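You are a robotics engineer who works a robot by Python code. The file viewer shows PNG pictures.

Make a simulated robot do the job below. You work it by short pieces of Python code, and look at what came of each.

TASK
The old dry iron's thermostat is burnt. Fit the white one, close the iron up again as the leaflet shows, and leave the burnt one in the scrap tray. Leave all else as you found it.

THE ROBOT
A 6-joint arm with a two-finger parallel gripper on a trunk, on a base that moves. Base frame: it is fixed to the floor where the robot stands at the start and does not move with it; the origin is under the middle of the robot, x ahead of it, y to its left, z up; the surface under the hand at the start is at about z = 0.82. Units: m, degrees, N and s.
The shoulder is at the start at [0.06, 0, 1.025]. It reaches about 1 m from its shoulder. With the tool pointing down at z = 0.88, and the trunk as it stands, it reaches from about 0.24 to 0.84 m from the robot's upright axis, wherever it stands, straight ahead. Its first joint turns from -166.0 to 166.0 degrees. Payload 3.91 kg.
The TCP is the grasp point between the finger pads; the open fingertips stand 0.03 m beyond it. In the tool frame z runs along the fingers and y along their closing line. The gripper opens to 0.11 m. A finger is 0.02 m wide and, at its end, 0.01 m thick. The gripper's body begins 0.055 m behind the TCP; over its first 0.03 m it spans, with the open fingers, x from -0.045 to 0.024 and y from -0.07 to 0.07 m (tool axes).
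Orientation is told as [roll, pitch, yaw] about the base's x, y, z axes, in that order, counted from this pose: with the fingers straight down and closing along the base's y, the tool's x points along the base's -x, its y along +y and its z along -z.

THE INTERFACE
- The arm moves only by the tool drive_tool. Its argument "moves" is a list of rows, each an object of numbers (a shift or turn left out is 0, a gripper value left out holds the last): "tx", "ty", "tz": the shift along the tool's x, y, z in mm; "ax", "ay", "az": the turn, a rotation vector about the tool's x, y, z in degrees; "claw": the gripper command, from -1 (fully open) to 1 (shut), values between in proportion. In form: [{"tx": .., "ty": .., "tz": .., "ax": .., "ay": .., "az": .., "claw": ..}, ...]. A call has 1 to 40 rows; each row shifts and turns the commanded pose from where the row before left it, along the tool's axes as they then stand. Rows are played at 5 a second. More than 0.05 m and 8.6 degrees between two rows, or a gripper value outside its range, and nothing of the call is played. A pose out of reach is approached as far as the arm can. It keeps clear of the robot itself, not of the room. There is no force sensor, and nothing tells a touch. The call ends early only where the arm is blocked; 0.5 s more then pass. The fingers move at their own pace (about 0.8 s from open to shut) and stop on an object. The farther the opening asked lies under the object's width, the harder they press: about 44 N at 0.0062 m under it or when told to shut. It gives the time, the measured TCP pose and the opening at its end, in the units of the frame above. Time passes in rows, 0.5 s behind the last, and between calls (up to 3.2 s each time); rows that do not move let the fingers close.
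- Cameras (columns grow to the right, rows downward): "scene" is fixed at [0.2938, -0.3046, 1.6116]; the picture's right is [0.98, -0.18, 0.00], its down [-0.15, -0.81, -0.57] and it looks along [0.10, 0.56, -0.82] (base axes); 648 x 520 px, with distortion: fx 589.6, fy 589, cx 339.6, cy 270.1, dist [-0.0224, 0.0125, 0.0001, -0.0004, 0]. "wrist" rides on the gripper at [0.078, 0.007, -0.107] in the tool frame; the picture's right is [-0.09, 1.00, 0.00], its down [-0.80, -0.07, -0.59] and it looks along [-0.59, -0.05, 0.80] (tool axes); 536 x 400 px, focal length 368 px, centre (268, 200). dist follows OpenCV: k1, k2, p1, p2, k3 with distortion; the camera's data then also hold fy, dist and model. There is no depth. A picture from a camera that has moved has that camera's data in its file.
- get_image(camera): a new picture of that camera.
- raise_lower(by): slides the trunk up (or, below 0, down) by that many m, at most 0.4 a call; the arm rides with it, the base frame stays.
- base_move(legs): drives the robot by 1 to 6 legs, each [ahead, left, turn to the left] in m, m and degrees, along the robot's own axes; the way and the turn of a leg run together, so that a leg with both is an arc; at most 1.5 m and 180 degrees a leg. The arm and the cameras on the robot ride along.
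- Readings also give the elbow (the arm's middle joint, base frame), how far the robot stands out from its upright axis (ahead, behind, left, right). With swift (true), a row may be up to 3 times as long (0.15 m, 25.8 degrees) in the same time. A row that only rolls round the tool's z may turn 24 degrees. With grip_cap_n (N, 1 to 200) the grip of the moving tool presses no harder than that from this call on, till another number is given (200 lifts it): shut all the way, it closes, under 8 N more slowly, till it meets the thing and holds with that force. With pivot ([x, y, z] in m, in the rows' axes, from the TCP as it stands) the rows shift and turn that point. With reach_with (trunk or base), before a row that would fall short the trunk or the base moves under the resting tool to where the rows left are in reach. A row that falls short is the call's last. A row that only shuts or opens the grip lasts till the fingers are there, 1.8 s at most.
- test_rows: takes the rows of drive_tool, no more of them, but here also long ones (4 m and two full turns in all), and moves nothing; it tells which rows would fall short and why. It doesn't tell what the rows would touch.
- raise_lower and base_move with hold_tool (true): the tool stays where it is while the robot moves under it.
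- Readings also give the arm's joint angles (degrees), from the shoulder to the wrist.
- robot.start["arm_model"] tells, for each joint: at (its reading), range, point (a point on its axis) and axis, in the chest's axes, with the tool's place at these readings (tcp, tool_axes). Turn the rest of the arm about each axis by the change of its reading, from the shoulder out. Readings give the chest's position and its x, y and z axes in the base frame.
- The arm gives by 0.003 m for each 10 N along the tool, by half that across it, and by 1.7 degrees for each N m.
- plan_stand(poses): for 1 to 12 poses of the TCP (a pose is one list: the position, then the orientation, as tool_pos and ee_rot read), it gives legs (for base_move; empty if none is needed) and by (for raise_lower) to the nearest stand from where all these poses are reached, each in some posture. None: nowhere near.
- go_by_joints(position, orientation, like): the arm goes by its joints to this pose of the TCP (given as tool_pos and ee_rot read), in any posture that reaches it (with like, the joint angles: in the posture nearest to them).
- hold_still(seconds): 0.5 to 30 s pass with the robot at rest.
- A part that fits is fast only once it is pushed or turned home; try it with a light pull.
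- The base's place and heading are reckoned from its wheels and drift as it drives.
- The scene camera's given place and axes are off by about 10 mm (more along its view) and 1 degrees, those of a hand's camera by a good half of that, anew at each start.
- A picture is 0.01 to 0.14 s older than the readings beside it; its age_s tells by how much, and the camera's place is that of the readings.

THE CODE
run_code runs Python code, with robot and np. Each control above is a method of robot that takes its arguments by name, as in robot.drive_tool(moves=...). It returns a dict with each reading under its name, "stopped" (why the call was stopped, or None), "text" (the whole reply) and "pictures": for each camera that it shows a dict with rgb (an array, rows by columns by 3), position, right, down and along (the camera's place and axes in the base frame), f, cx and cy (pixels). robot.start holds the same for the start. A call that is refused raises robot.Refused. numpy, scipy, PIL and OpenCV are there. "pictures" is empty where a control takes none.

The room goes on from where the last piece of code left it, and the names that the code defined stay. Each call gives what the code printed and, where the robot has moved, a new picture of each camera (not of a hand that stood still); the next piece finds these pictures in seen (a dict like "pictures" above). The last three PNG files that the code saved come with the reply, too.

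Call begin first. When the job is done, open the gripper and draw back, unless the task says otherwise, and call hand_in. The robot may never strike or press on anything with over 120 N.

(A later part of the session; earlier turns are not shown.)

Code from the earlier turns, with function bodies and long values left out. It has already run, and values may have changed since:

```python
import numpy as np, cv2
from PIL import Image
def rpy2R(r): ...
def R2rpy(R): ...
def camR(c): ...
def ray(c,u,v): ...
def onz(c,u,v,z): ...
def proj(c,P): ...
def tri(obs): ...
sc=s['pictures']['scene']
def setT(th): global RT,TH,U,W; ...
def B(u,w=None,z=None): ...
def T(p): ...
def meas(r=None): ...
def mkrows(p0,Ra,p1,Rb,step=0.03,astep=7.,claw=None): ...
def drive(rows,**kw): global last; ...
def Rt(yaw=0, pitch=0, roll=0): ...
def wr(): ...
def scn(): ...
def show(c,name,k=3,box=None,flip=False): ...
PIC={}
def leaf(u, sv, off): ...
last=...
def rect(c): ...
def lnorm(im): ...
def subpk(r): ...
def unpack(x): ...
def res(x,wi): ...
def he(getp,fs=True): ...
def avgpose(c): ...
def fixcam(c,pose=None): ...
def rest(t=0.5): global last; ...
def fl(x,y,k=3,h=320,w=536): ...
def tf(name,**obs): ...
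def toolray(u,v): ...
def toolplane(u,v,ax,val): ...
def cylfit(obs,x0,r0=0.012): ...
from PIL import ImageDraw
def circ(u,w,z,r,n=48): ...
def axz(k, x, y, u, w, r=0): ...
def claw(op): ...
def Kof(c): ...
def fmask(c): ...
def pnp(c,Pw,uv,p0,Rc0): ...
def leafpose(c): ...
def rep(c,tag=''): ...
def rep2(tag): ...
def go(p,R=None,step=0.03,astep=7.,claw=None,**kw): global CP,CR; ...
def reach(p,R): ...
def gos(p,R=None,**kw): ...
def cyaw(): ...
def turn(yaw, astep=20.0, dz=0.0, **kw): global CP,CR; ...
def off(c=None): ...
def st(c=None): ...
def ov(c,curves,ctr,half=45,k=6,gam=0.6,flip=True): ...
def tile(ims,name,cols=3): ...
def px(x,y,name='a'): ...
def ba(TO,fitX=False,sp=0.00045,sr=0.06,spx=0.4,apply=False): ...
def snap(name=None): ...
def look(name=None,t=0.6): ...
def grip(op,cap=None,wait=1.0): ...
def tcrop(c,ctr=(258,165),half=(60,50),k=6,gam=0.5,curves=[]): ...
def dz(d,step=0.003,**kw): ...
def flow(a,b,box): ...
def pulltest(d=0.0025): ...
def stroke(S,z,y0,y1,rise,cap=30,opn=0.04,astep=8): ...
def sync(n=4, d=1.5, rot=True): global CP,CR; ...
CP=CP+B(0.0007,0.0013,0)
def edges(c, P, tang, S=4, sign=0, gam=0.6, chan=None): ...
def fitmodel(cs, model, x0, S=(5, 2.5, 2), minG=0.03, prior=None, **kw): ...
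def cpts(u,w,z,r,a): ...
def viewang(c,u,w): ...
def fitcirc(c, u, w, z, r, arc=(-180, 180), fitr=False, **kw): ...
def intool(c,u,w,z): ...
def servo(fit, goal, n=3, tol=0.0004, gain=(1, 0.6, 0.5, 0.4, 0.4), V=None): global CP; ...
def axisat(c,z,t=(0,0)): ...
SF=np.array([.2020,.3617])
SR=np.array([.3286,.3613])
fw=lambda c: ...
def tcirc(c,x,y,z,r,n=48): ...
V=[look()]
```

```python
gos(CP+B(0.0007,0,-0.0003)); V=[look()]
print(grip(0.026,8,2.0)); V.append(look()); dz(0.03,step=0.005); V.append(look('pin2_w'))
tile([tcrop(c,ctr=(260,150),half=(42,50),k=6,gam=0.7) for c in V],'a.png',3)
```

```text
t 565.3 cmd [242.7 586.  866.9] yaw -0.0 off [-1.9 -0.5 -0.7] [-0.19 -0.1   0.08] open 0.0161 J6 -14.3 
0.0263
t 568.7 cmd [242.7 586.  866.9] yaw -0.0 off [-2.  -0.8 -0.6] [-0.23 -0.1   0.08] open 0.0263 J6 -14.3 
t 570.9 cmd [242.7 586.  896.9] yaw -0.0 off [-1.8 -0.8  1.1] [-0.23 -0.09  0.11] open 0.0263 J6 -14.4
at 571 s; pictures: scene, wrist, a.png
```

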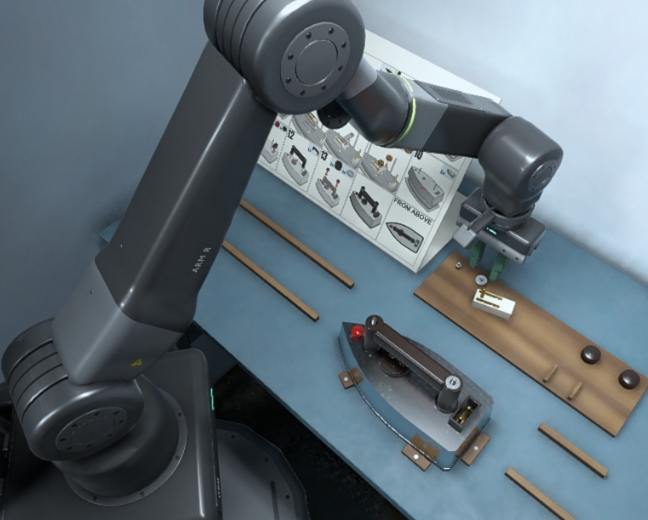

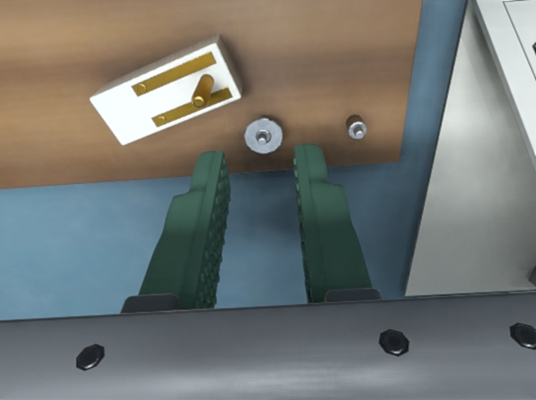

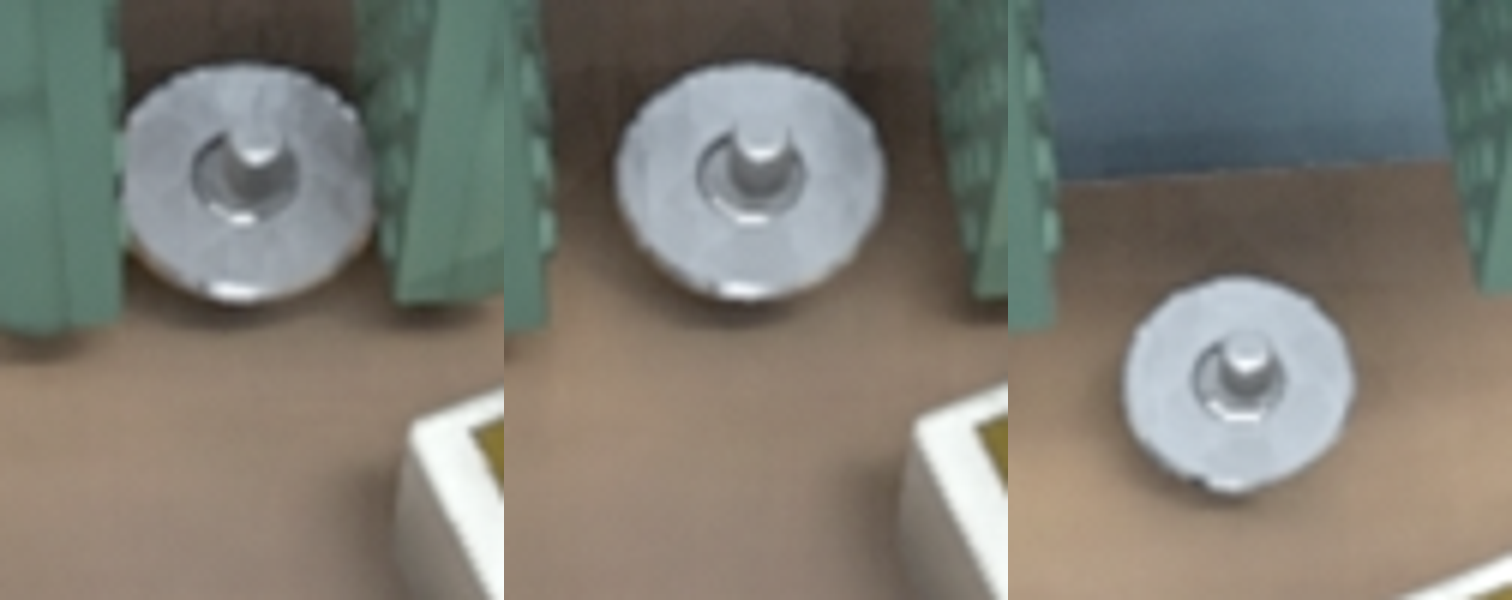

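```python
gos(B(0.26,0.57,0.96)); gos(B(0.45,0.46,0.96)); turn(90); gos(B(0.50,0.445,0.90)); c1=look('rail_a')
gos(B(0.48,0.44,1.02)); gos(B(*SR,1.02)); print(grip(0.0215,8,2.5)); gos(B(*SR,0.995),step=0.008); sync(3); gos(B(*SR,0.986),Rt(90,0),step=0.004)
fw=lambda c:fitcirc(c,*SR,0.950,0.009,arc=[(-50,50),(130,230)],S=(5,2,2))[0]
c,e=servo(fw,lambda c:axisat(c,0.95),n=2,tol=0.0006); x=fw(c); st(c)
tile([ov(c,[circ(*x,.950,.009),[B(*axisat(c,.95),.95)]],B(*SR,.953),45,8,0.7),ov(c1,[],(262,150),(90,90),4,0.8)],'a.png')
```

```text
t 577.1 cmd [500. 445. 900.] yaw 90.0 off [ 0.6 -0.  -0. ] [-0.07  0.29  0.08] open 0.0263 J6 -133.5 
0.0225
  sync [ 1.1 -0.  -0.2] sd [0.1 0.1 0.4] [-0.15  0.37  0.04]
  err [-1.24  0.86] z 987.0
  err [0.42 0.18] z 985.9
t 591.1 cmd [327.4 362.2 986. ] yaw 90.0 off [-0.3 -2.  -0.1] [ 0.08 -0.01  0.08] open 0.0225 J6 -124.2
at 591 s; pictures: scene, wrist, a.png
```

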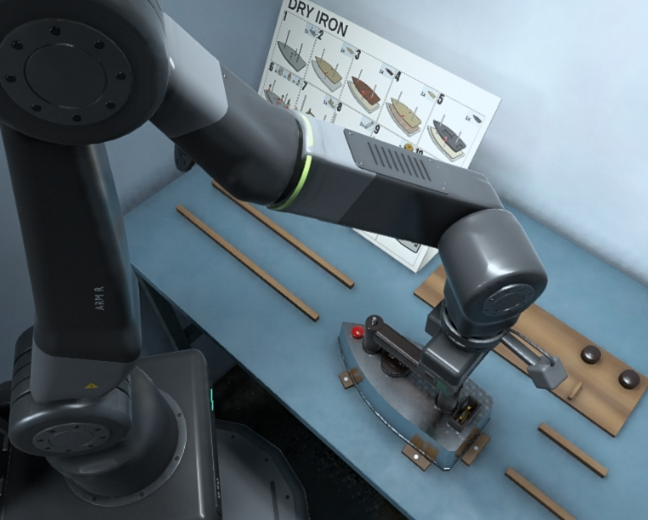

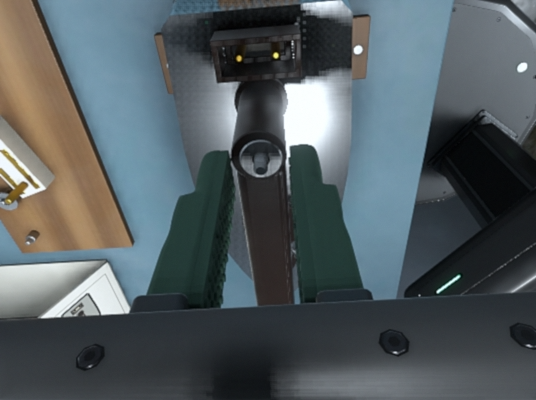

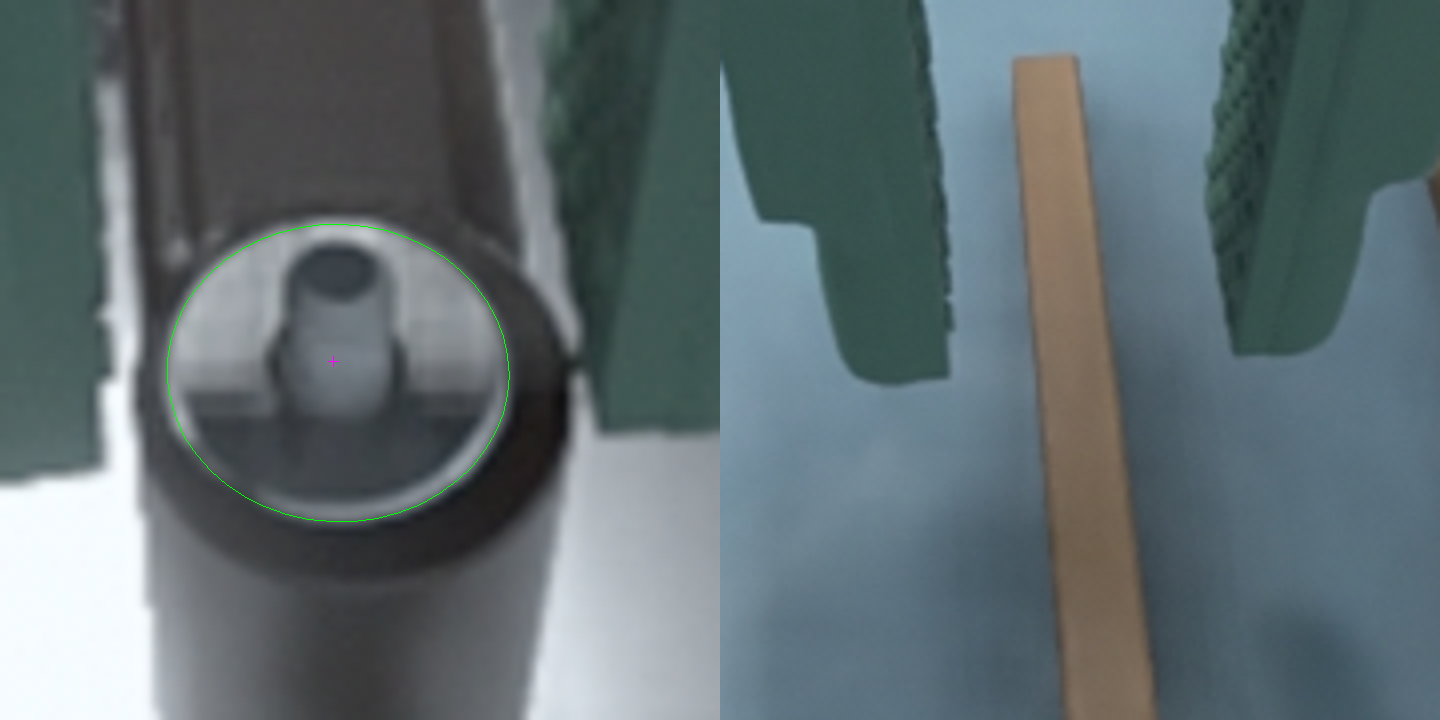

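```python
for q in [(1013,58),(1077,55),(1050,500),(1133,500)]:
    c_,u_,v_=px(*q); print('rail',T(onz(c_,u_,v_,0.830)))
gos(np.r_[CP[:2],0.9772],step=0.002); V=[look()]
print(grip(0.0,8,2.0)); V.append(look())
dz(0.005,step=0.0015); V.append(look())
tile([tcrop(c,ctr=(260,160),half=(42,40),k=6,gam=0.7) for c in V],'a.png',3)
```

```text
rail [0.4341 0.4411 0.83  ]
rail [0.4343 0.4508 0.83  ]
rail [0.5053 0.441  0.83  ]
rail [0.5062 0.451  0.83  ]
t 592.8 cmd [327.4 362.2 977.2] yaw 90.0 off [-0.1 -0.6  0.5] [ 0.08 -0.12  0.12] open 0.0225 J6 -124.1 
0.0165
t 596.9 cmd [327.4 362.2 977.2] yaw 90.0 off [-0.8 -0.5  1.5] [-0.12  0.02  0.03] open 0.0165 J6 -124.1 
t 598.7 cmd [327.4 362.2 982.2] yaw 90.0 off [ 0.1 -1.3  0.1] [-0.1   0.04  0.07] open 0.0165 J6 -124.2
at 599 s; pictures: scene, wrist, a.png
```

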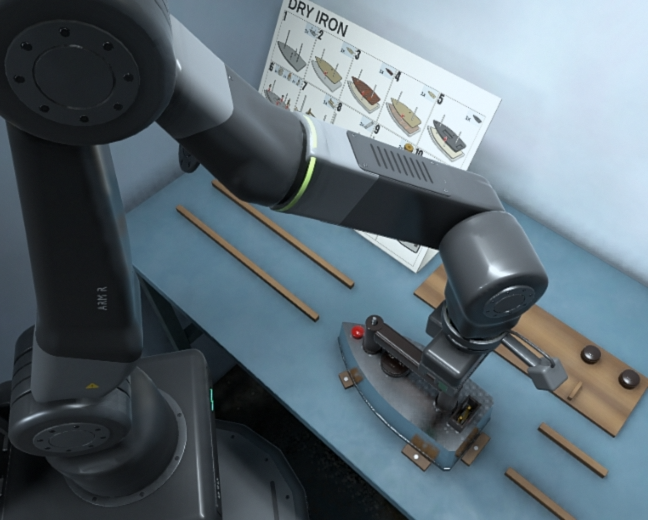

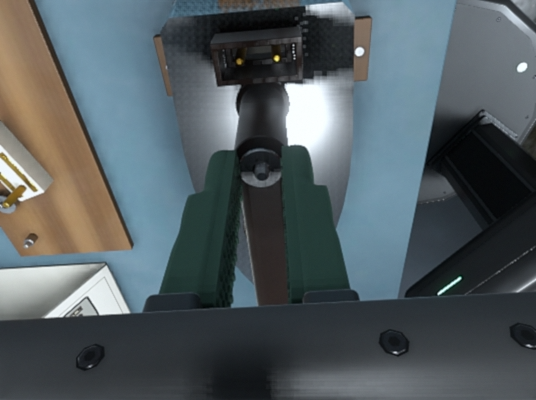

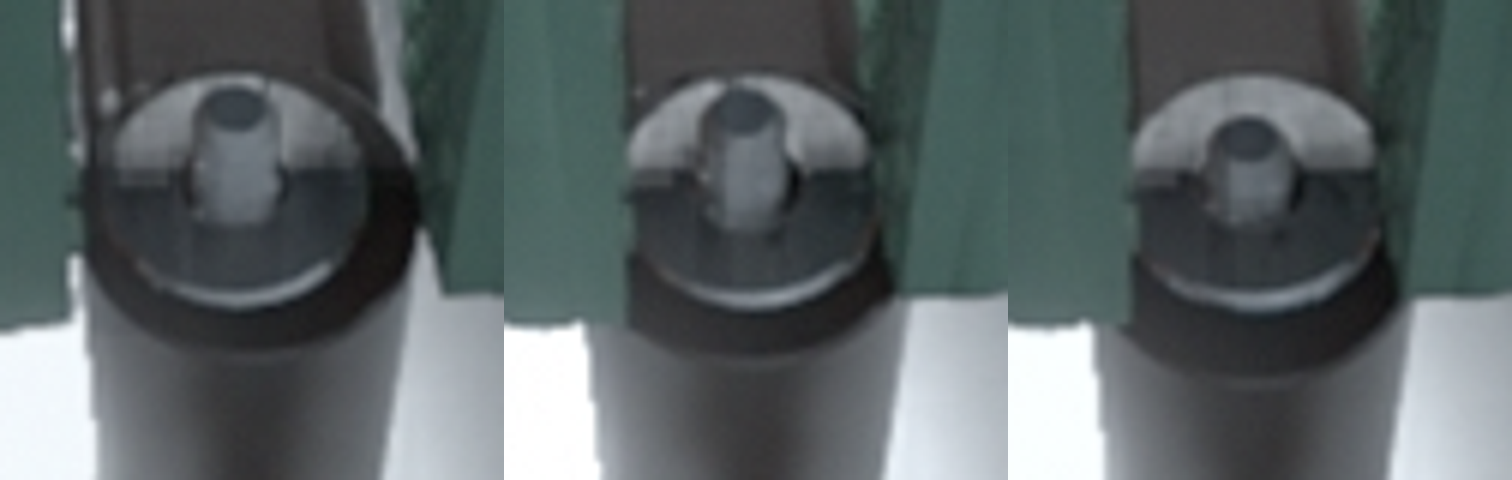

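```python
dz(0.012,step=0.002); dz(0.02,step=0.006); V=[look()]
gos(B(0.46,0.44,1.0),step=0.015); gos(B(0.50,0.446,0.89),step=0.015); gos(B(0.50,0.446,0.868),step=0.004); V.append(look())
tile([tcrop(c,ctr=(260,145),half=(42,55),k=6,gam=0.7,curves=[tcirc(c,0,0,.0285,.009),circ(*axisat(c,.83),.83,.009)]) for c in V],'a.png',3)
```

```text
t 602.1 cmd [ 327.4  362.2 1014.2] yaw 90.0 off [ 0.2 -1.4  2.1] [-0.1   0.01  0.06] open 0.0162 J6 -124.2 
t 609.1 cmd [500. 446. 868.] yaw 90.0 off [ 1.7 -1.1 -0.1] [ 0.1  -0.16  0.05] open 0.0162 J6 -133.3
at 609 s; pictures: scene, wrist, a.png
```

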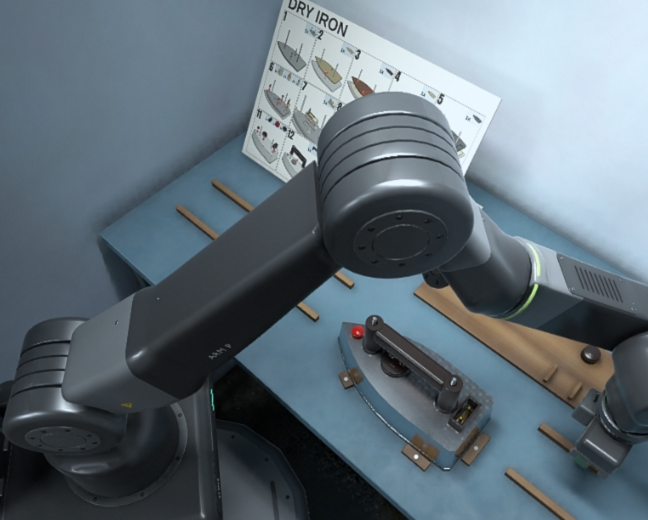

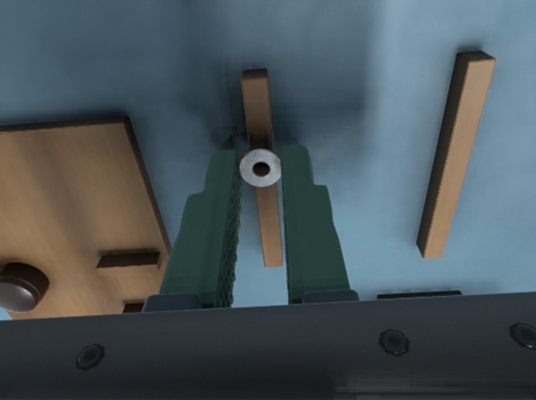

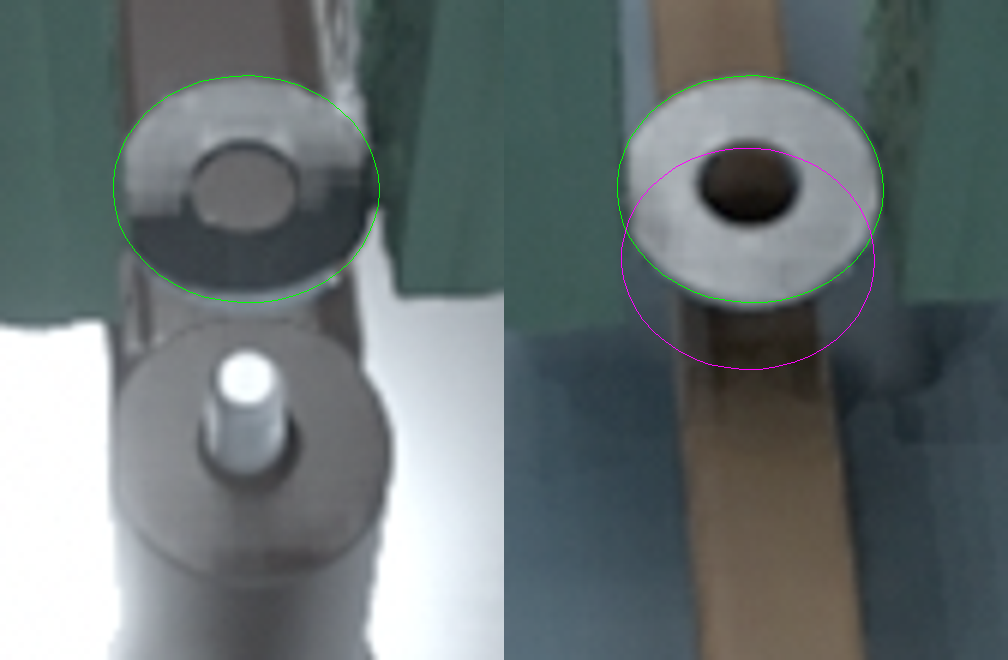

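```python
gos(B(0.50,0.446,0.8598),step=0.0015); V=[look()]
print(grip(0.028,8,2.0)); V.append(look()); dz(0.03,step=0.005); V.append(look('rail_w'))
tile([tcrop(c,ctr=(260,150),half=(42,50),k=6,gam=0.7) for c in V],'a.png',3)
print(fitcirc(V[-1],0.5015,0.445,0.8316,0.009,arc=(-120,120)))
```

```text
t 611.2 cmd [500.  446.  859.8] yaw 90.0 off [ 2.  -1.   1.2] [ 0.06 -0.23  0.11] open 0.0163 J6 -133.3 
0.0283
t 614.5 cmd [500.  446.  859.8] yaw 90.0 off [ 0.9 -1.3  1.6] [ 0.07 -0.11  0.1 ] open 0.0283 J6 -133.3 
t 616.7 cmd [500.  446.  889.8] yaw 90.0 off [-0.4 -0.7  1. ] [ 0.06 -0.13  0.02] open 0.0283 J6 -133.2 
(array([0.4998, 0.4452]), (48, 0.04))
at 617 s; pictures: scene, wrist, a.png
```

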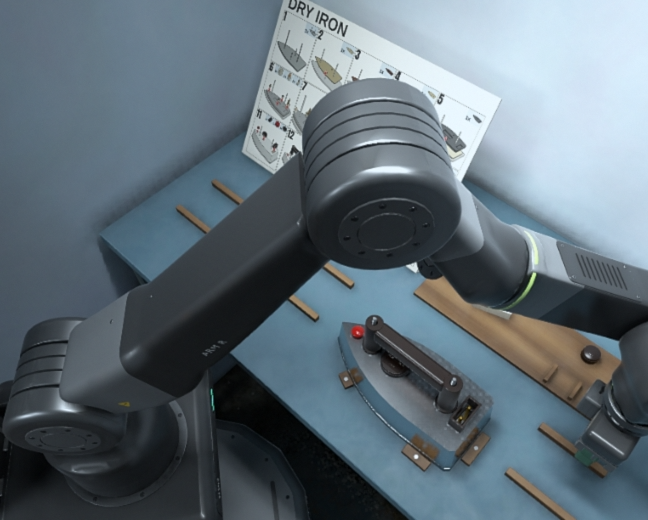

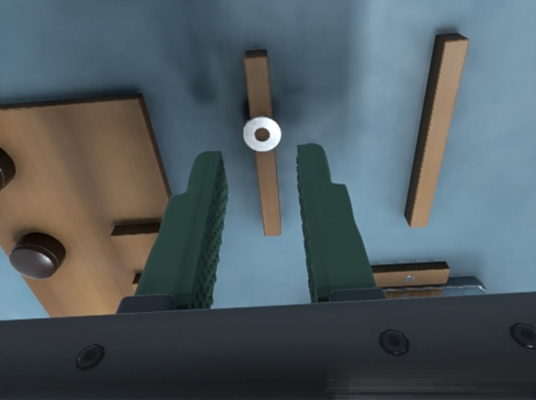

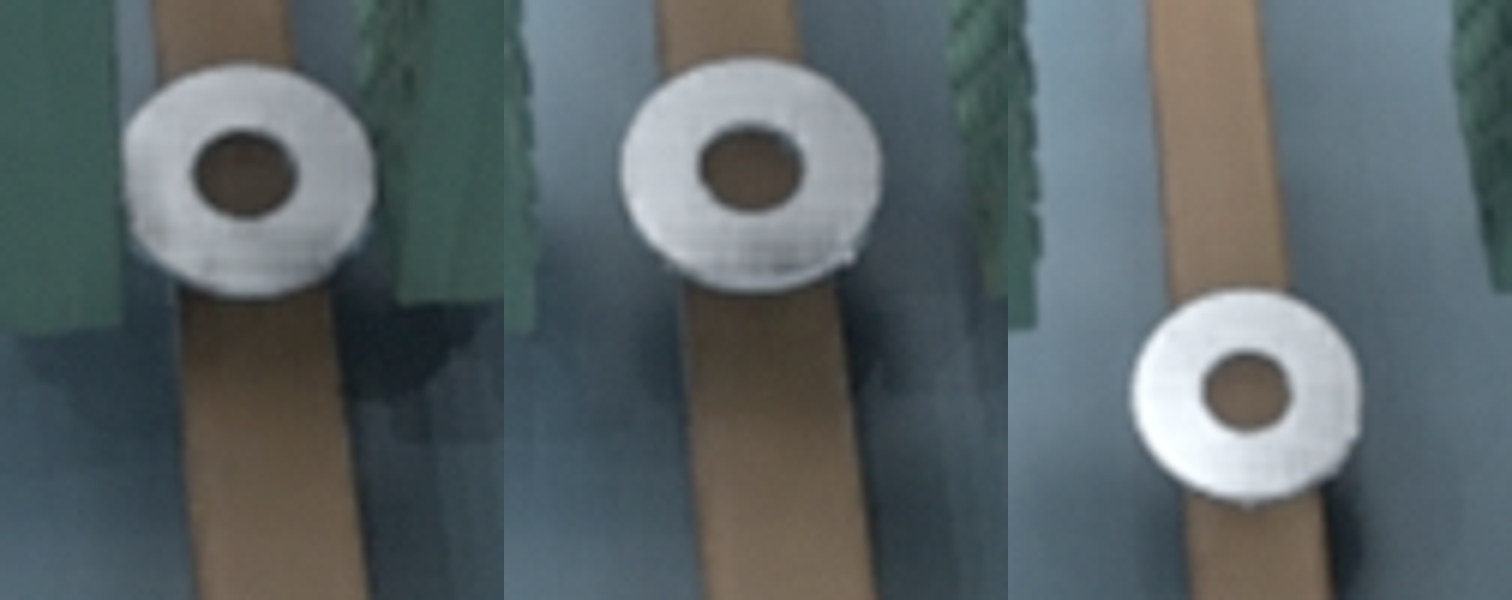

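```python
WR=np.array([0.4998,0.4452])
gos(B(0.48,0.44,1.02)); grip(0.05,30); gos(B(0.265,0.3622,1.02)); gos(B(0.265,0.3622,0.99),step=0.008); sync(3); gos(B(0.265,0.3622,0.98),Rt(90,0),step=0.005); V=[look('h_above')]
gos(B(0.265,0.3622,0.952),step=0.005); V.append(look('h_open'))
print(grip(0,30,1.2)); V.append(look('h_grip'))
tile([ov(c,[circ(*SF,.9485,.0117),circ(*SR,.9485,.0117)],(262,155),(70,155),3,0.7) for c in V],'a.png',3)
```

```text
sync [ 1.9 -0.7  0.5] sd [0.4 0.2 0.7] [-0.01 -0.18  0.06]
t 628.1 cmd [265.  362.2 980. ] yaw 90.0 off [-1.2  0.1 -1.2] [-0.02 -0.21  0.06] open 0.0505 J6 -116.1 
t 630.1 cmd [265.  362.2 952. ] yaw 90.0 off [-0.7 -1.1 -0.5] [-0.01 -0.2   0.08] open 0.0505 J6 -116.2 
0.0228
t 633.3 cmd [265.  362.2 952. ] yaw 90.0 off [-0.1 -0.6 -1.3] [-0.17 -0.08  0.04] open 0.0228 J6 -116.1
at 633 s; pictures: scene, wrist, a.png
```

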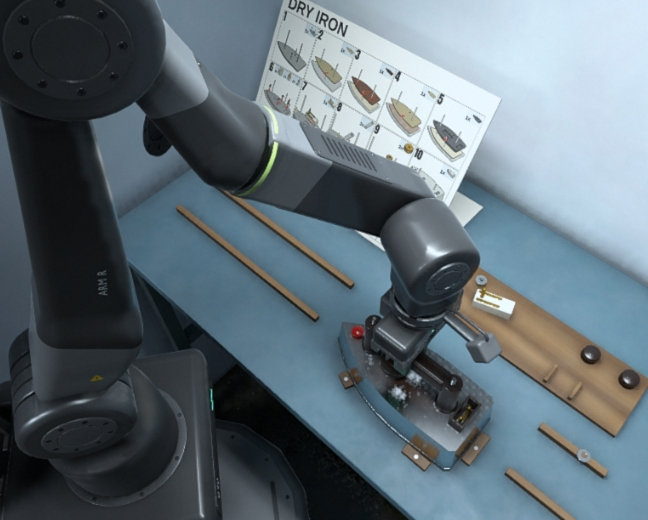

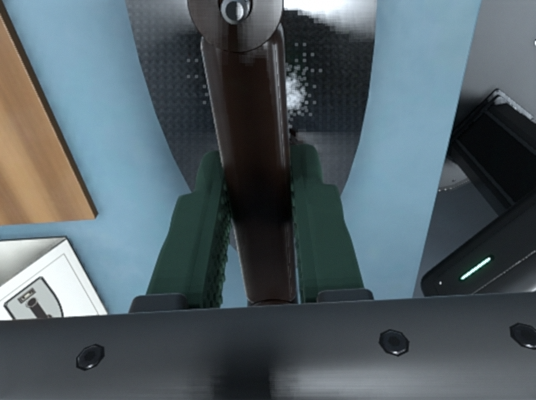

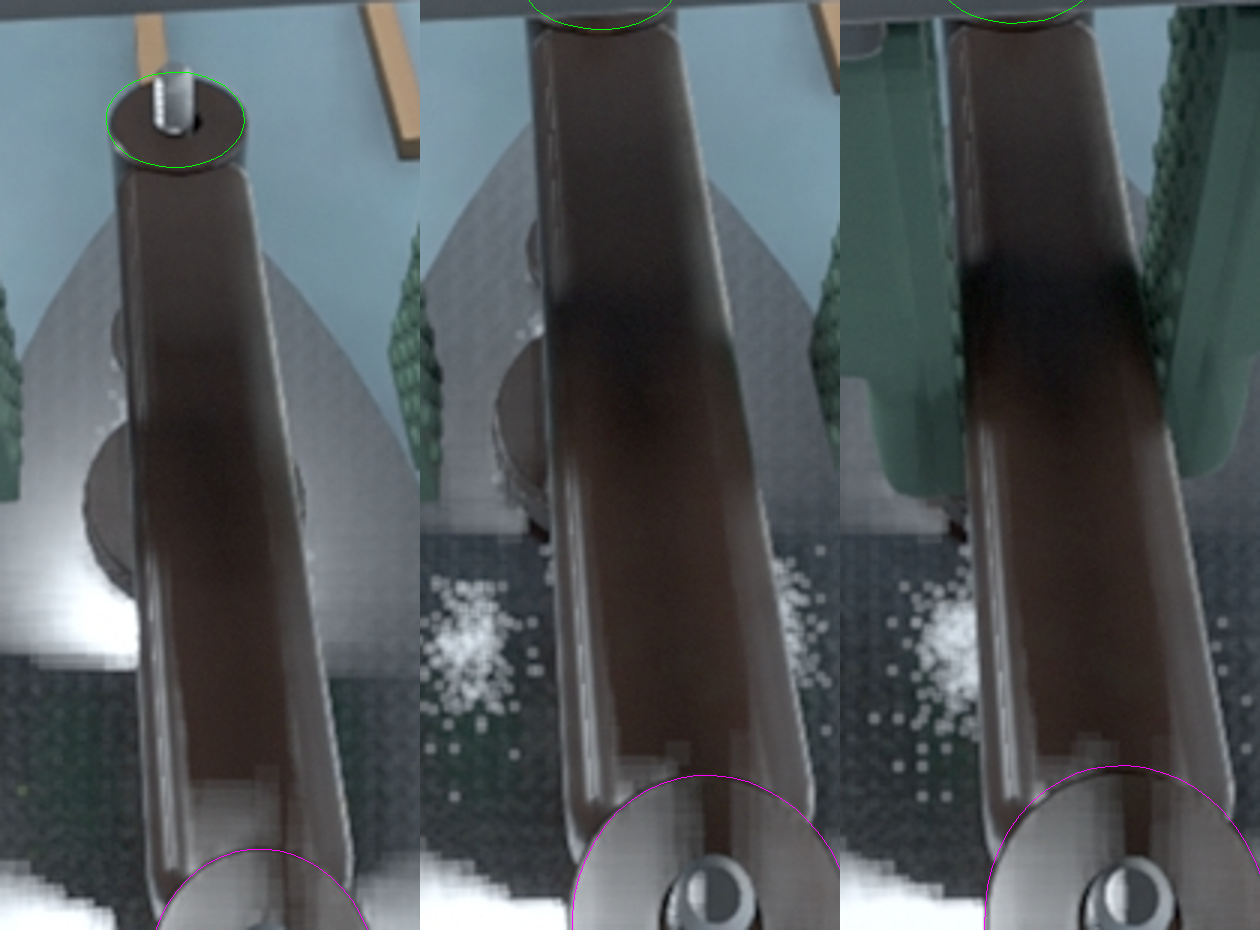

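```python
dz(0.008,step=0.002); V=[look()]
s2=scn(); print('iron heel',flow(sc,s2,(430,440,495,470)))
assert abs(off(V[0])[0][2])<3.5
dz(0.04,step=0.004); V.append(look('h_48'))
dz(0.045,step=0.004); V.append(look('h_up'))
tile([ov(c,[],(250,75),(80,75),3,0.7) for c in V],'a.png',3)
```

```text
t 635.2 cmd [265.  362.2 960. ] yaw 90.0 off [-1.  -0.3 -1.5] [-0.18 -0.14  0.07] open 0.0228 J6 -116.0 
iron heel [-0.24 -0.65  0.94]
t 638.2 cmd [ 265.   362.2 1000. ] yaw 90.0 off [-0.9 -0.2 -0.5] [-0.35 -0.02  0.01] open 0.0228 J6 -116.0 
t 641.6 cmd [ 265.   362.2 1045. ] yaw 90.0 off [-0.8  0.4 -0.9] [-0.11 -0.05  0.1 ] open 0.0228 J6 -116.1
at 642 s; pictures: scene, wrist, a.png
```

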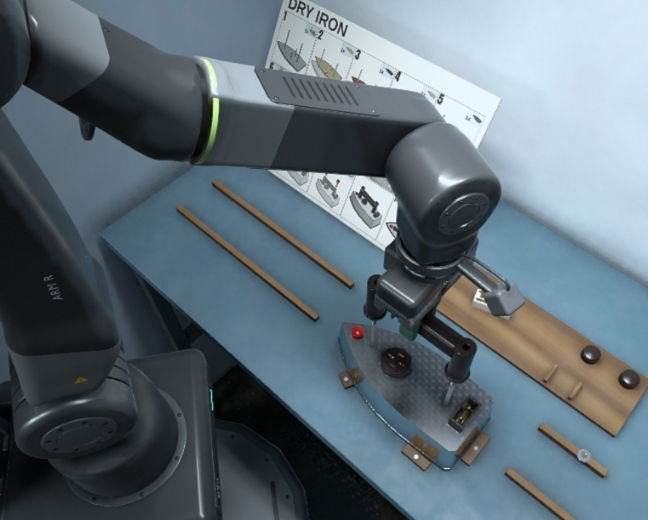

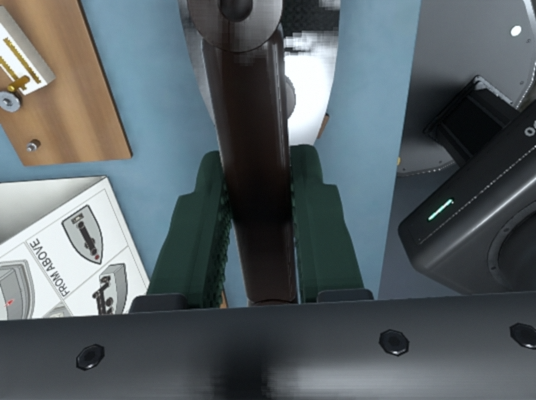

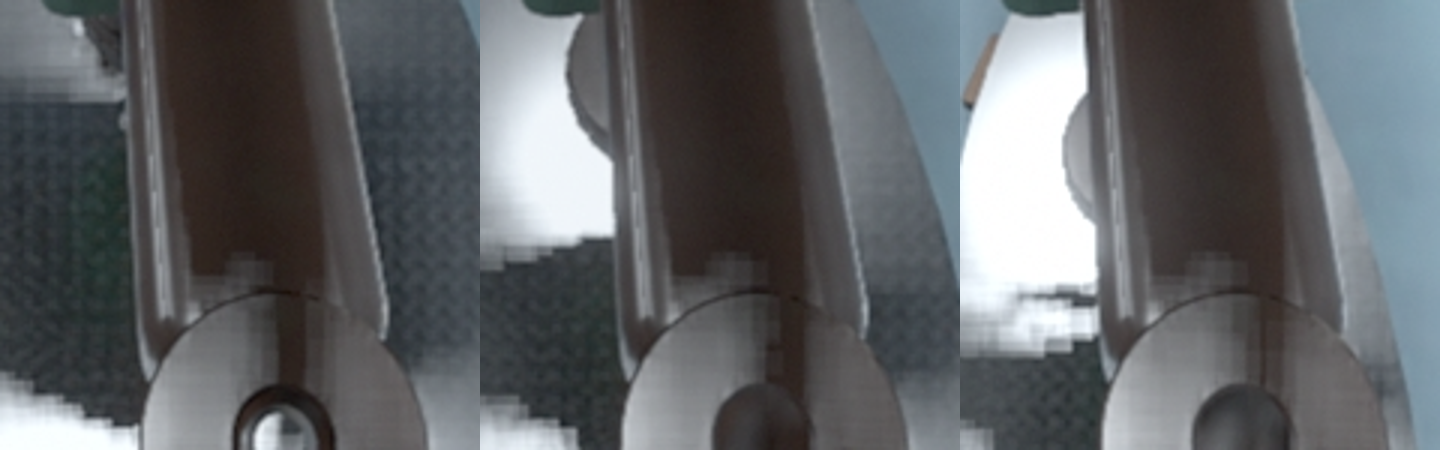

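```python
gos(B(0.54,0.305,1.045),step=0.02); gos(B(0.54,0.305,0.92),step=0.015); gos(B(0.54,0.305,0.90),step=0.005); sync(3); gos(B(0.54,0.305,0.892),Rt(90,0),step=0.003); V=[look()]
gos(B(0.54,0.305,0.8835),step=0.0015); V.append(look('h_down'))
print(grip(0.05,30,1.2)); V.append(look('h_rel')); dz(0.06,step=0.01); V.append(look('h_parked'))
tile([ov(c,[],(262,155),(100,155),2,0.7) for c in V],'a.png',4)
```

```text
sync [-1.6  0.6 -0.6] sd [0.3 0.2 0.5] [-0.11 -0.    0.09]
t 653.8 cmd [540. 305. 892.] yaw 90.0 off [ 1.1 -0.4 -0.3] [-0.11 -0.02  0.15] open 0.0228 J6 -146.3 
t 655.8 cmd [540.  305.  883.5] yaw 90.0 off [-0.1 -0.4  2.9] [-0.07 -0.17  0.18] open 0.0228 J6 -146.2 
0.0496
t 658.6 cmd [540.  305.  883.5] yaw 90.0 off [-0.1  0.5 -0.1] [-0.07 -0.04  0.18] open 0.0496 J6 -146.2 
t 660.9 cmd [540.  305.  943.5] yaw 90.0 off [-2.   0.8  0.3] [-0.1  -0.06  0.18] open 0.0496 J6 -146.2
at 661 s; pictures: scene, wrist, a.png
```

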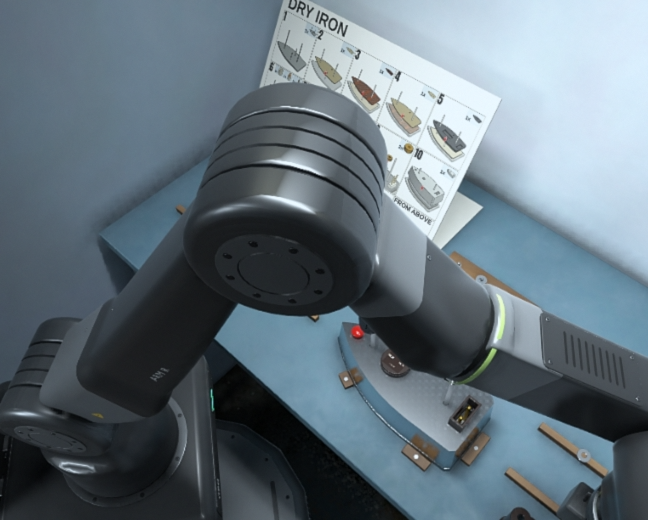

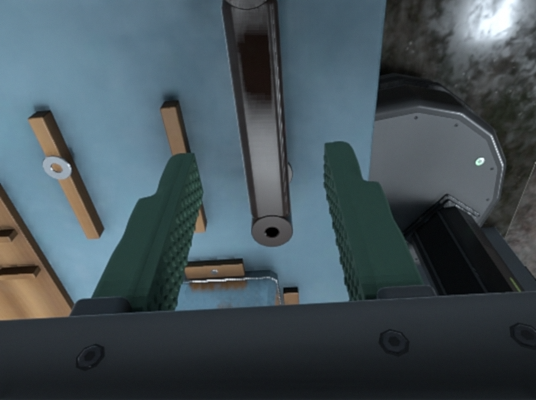

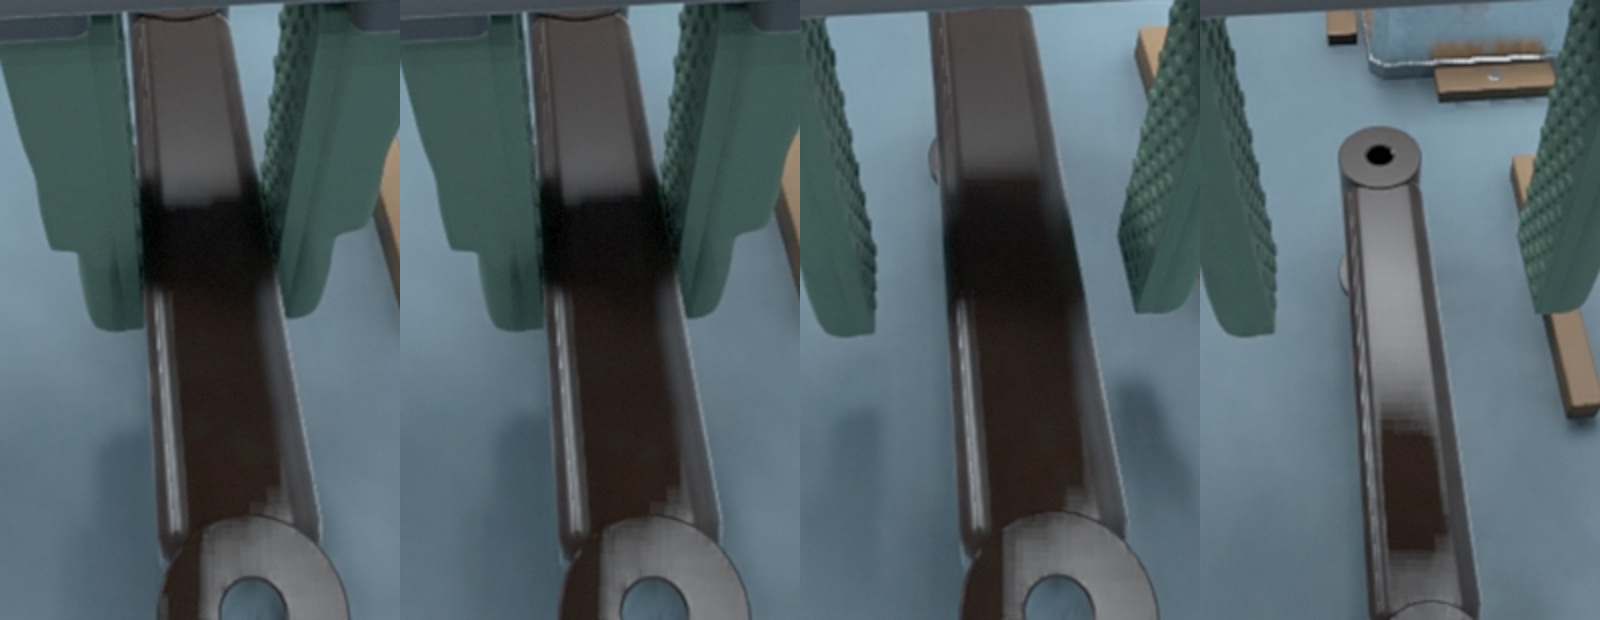

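```python
HP=np.array([0.539,0.305])
gos(B(0.50,0.33,1.05)); grip(0.11,200,0.5)
gos(B(0.33,0.362,1.05)); a=look('cv90'); 
turn(0); gos(B(0.27,0.34,1.03)); b=look('cv0')
turn(-90); gos(B(0.21,0.362,1.05)); c=look('cv-90')
turn(-180); gos(B(0.27,0.39,1.03)); d=look('cv180')
tile([ov(x,[],(268,160),(268,160),2,0.8) for x in (a,b,c,d)],'a.png',2)
```

```text
t 666.6 cmd [ 330.  362. 1050.] yaw 90.0 off [-0.2  0.  -0.8] [-0.22 -0.02  0.15] open 0.1099 J6 -124.2 
t 669.8 cmd [ 270.  340. 1030.] yaw -0.0 off [ 1.7  0.1 -0.1] [-0.13  0.23  0.04] open 0.1099 J6 -28.9 
t 672.9 cmd [ 210.  362. 1050.] yaw -90.0 off [-0.5 -0.9 -2. ] [-0.03  0.18 -0.17] open 0.1099 J6 71.5 
t 676.2 cmd [ 270.  390. 1030.] yaw -180.0 off [ 0.5  1.3 -2.6] [-0.02  0.23  0.09] open 0.1099 J6 154.4
at 676 s; pictures: scene, wrist
```

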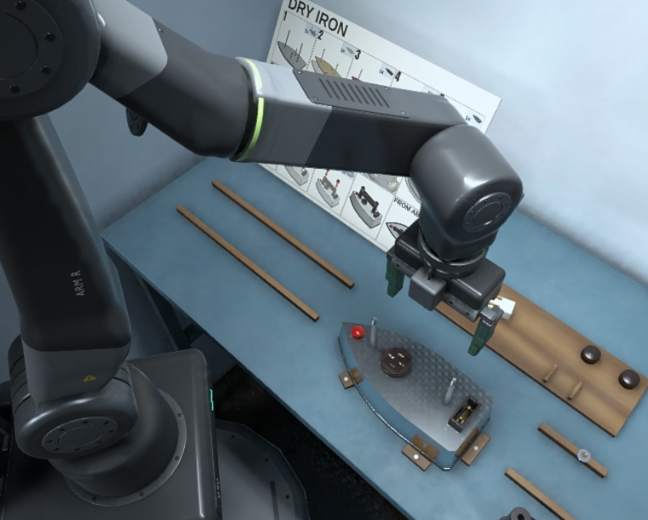

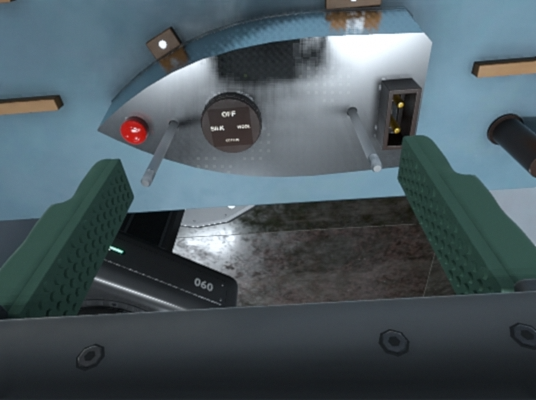

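View /workdir/runs/start0/a.png

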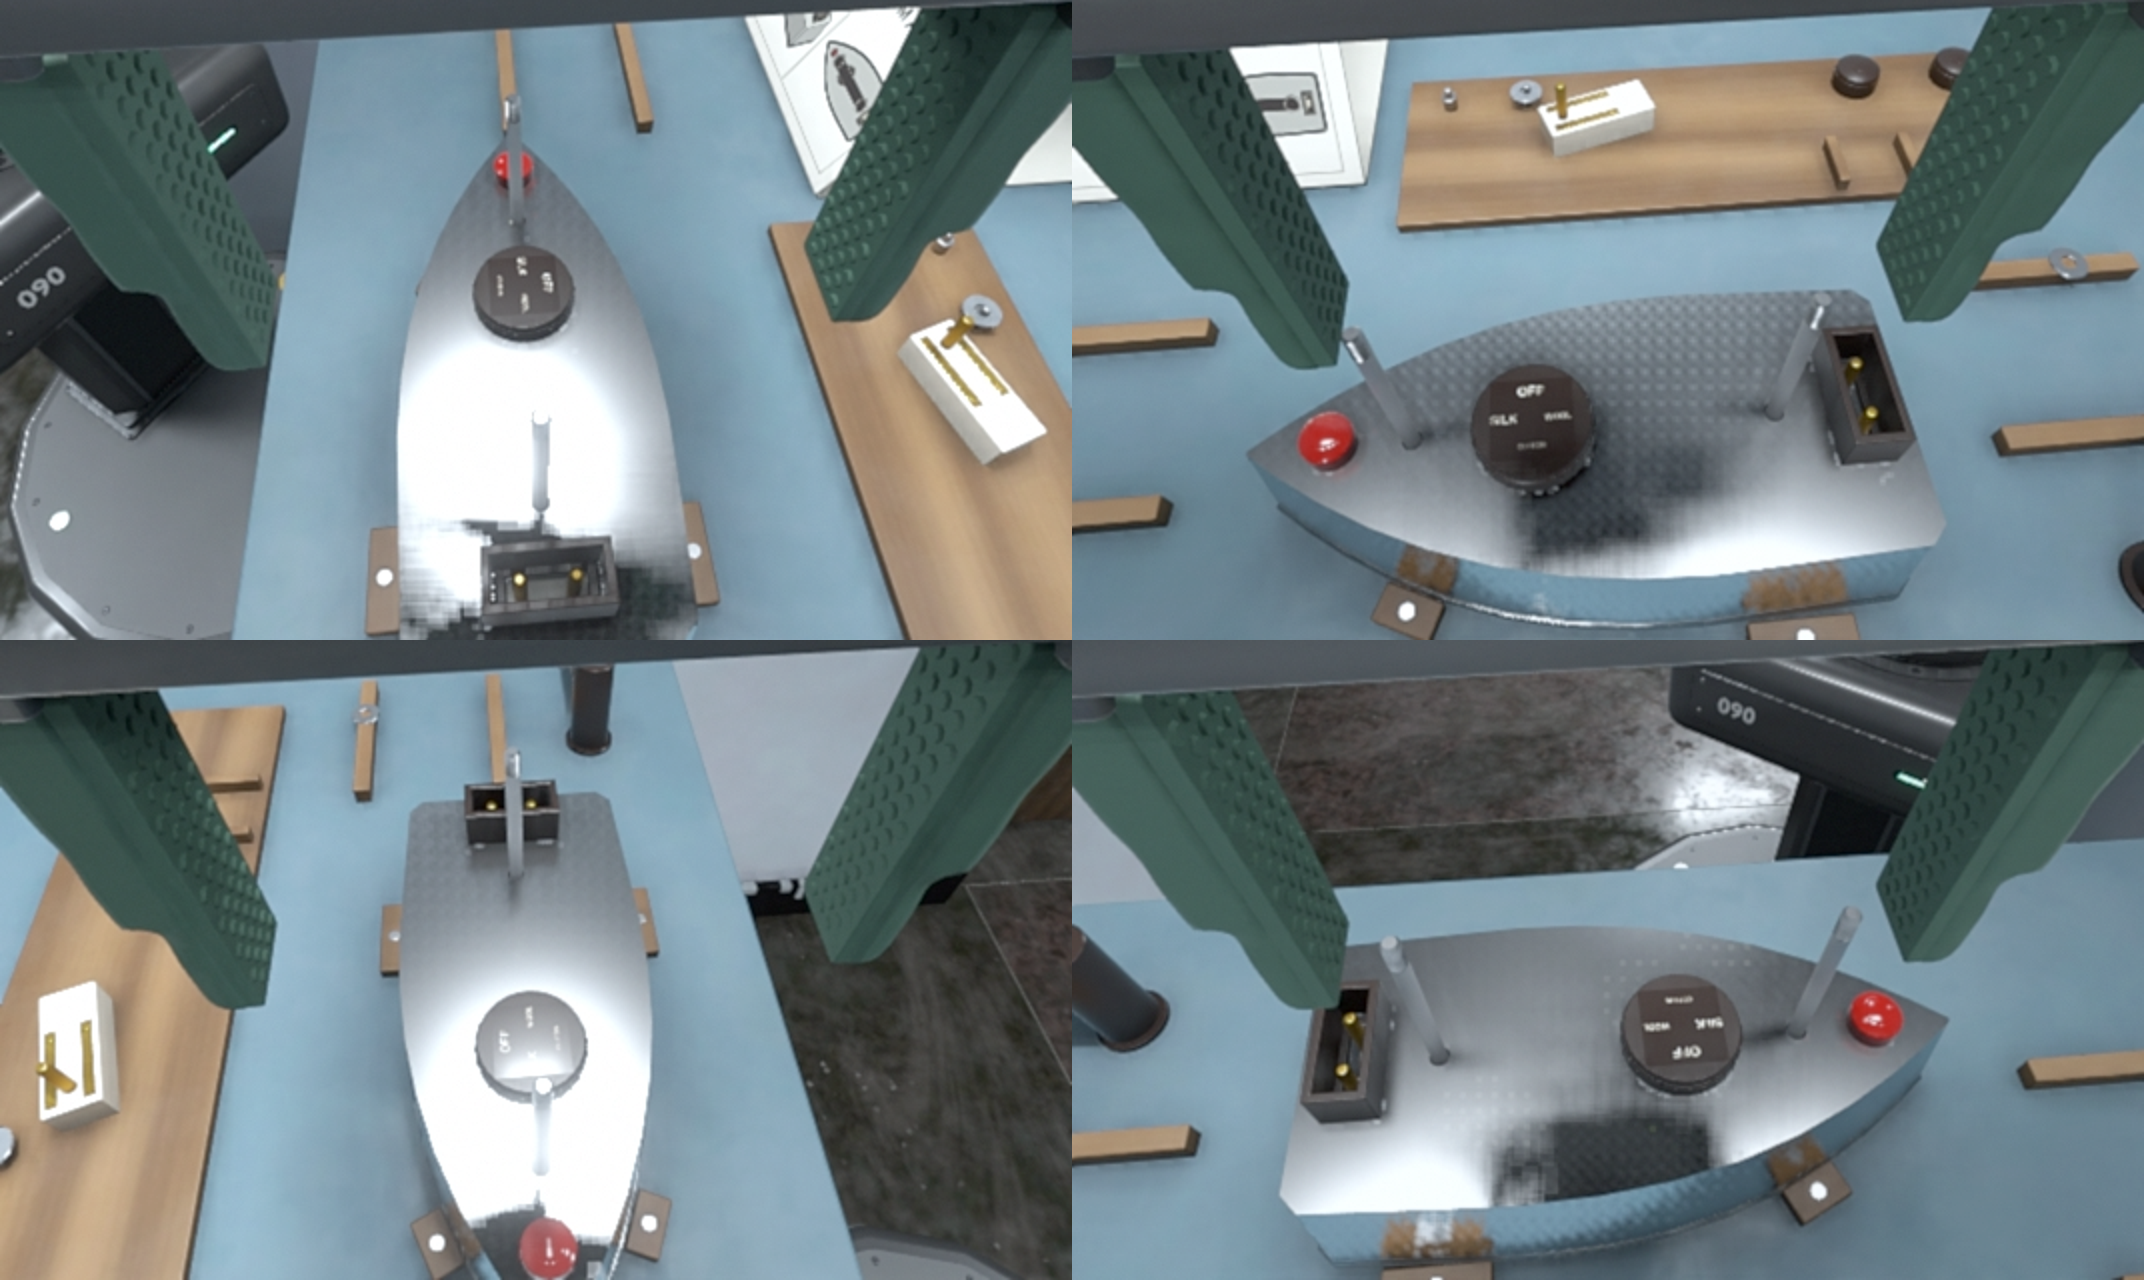

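```python
r=ba({'tip':[px(1248,455),px(1947,1020)],'cNR1':[px(1945,520),px(598,793)],'cNR2':[px(1932,544),px(610,801)],'cFR1':[px(1852,291),px(409,813),px(1297,1214)],'cFR2':[px(1868,302),px(420,802),px(1280,1194)],
 'studF':[px(1351,333),px(543,1086),px(1850,914),px(512,100)],'studR':[px(1822,299),px(541,416),px(1390,945),px(514,752)],'OFF':[px(1531,391),px(547,283),px(505,1042),px(1686,1052)],
 'SILK':[px(1504,420),px(1709,1023)],'WOOL':[px(1557,416),px(1657,1027),px(525,302)],
 'dotNF':[px(1406,611),px(649,1223)],'dotFF':[px(436,1243),px(1818,1191)],'dotNR':[px(384,577),px(1805,636)],'dotFR':[px(693,551),px(395,936)],
 'shNL':[px(1855,434),px(482,544+0)],'baseF':[px(1411,441),px(1797,1032)],'baseR':[px(1774,412),px(1439,1057)]},apply=False)
def plan(c,z,u0,u1,w0,w1,k=4,grid=0.01,gam=0.8,curves=[]):
    nu,nw=int((u1-u0)*1000*k),int((w1-w0)*1000*k)
    uu,ww=np.meshgrid(u0+(np.arange(nu)+.5)/k/1000,w1-(np.arange(nw)+.5)/k/1000)
    q=proj(c,B(np.c_[uu.ravel(),ww.ravel(),np.full(uu.size,z)])).astype(np.float32).reshape(nw,nu,2)
    im=cv2.remap((255*(c['rgb']/255.)**gam).astype(np.uint8),q[...,0],q[...,1],cv2.INTER_CUBIC)
    im=Image.fromarray(im); d=ImageDraw.Draw(im)
    if grid:
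        for u in np.arange(np.ceil(u0/grid)*grid,u1,grid):
            x=(u-u0)*1000*k; d.text((x-8,0),'%d'%round(u*1000),fill='yellow')
            for w in np.arange(np.ceil(w0/grid)*grid,w1,grid):
                y=(w1-w)*1000*k; d.line([(x-2,y),(x+2,y)],fill='red'); d.line([(x,y-2),(x,y+2)],fill='red')
        for w in np.arange(np.ceil(w0/grid)*grid,w1,grid): d.text((0,(w1-w)*1000*k-5),'%d'%round(w*1000),fill='yellow')
    for i,cv in enumerate(curves):
        t=T(cv); d.line([((p[0]-u0)*1000*k,(w1-p[1])*1000*k) for p in t],fill=['#00ff00','#ff00ff','#00ffff','#ffff00'][i%4])
    return im
tile([plan(PIC['cv0'],.8865,.135,.395,.29,.43,5),plan(PIC['cv0'],.829,.135,.395,.29,.43,5)],'b.png',1)
```

```text
rms px 0.36390743731155806 max 1.1867077143737674 dX [ 0. -0.] [0.001 0.001] pose corr rms 0.5129282492884841
  tip [146.3 361.9 882.4] sd [0.4 0.4 0.8]
  cNR1 [374.2 319.3 885.6] sd [0.5 0.5 1.1]
  cNR2 [368.7 313.3 884.1] sd [0.5 0.5 1.1]
  cFR1 [370.5 409.2 882.3] sd [0.4 0.4 0.8]
  cFR2 [375.8 403.4 883.6] sd [0.4 0.4 0.8]
  studF [202.7 361.9 958.2] sd [0.3 0.3 0.5]
  studR [328.5 361.5 958.4] sd [0.3 0.3 0.5]
  OFF [244.4 371.5 894.8] sd [0.3 0.3 0.6]
  SILK [235.1 361.7 894.7] sd [0.3 0.3 0.7]
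  WOOL [252.9 361.8 894.9] sd [0.3 0.3 0.7]
  dotNF [191.6 318.9 828.6] sd [0.4 0.4 1.1]
  dotFF [191.9 404.  828.3] sd [0.4 0.4 1.1]
  dotNR [336.1 298.  828.8] sd [0.3 0.4 1.1]
  dotFR [336.6 423.9 828.1] sd [0.4 0.4 1. ]
  shNL [346.5 342.1 906.5] sd [0.3 0.3 0.7]
  baseF [201.7 362.1 882.4] sd [0.3 0.4 0.8]
  baseR [329.  361.5 883.1] sd [0.3 0.3 0.8]
at 676 s; pictures: b.png
```

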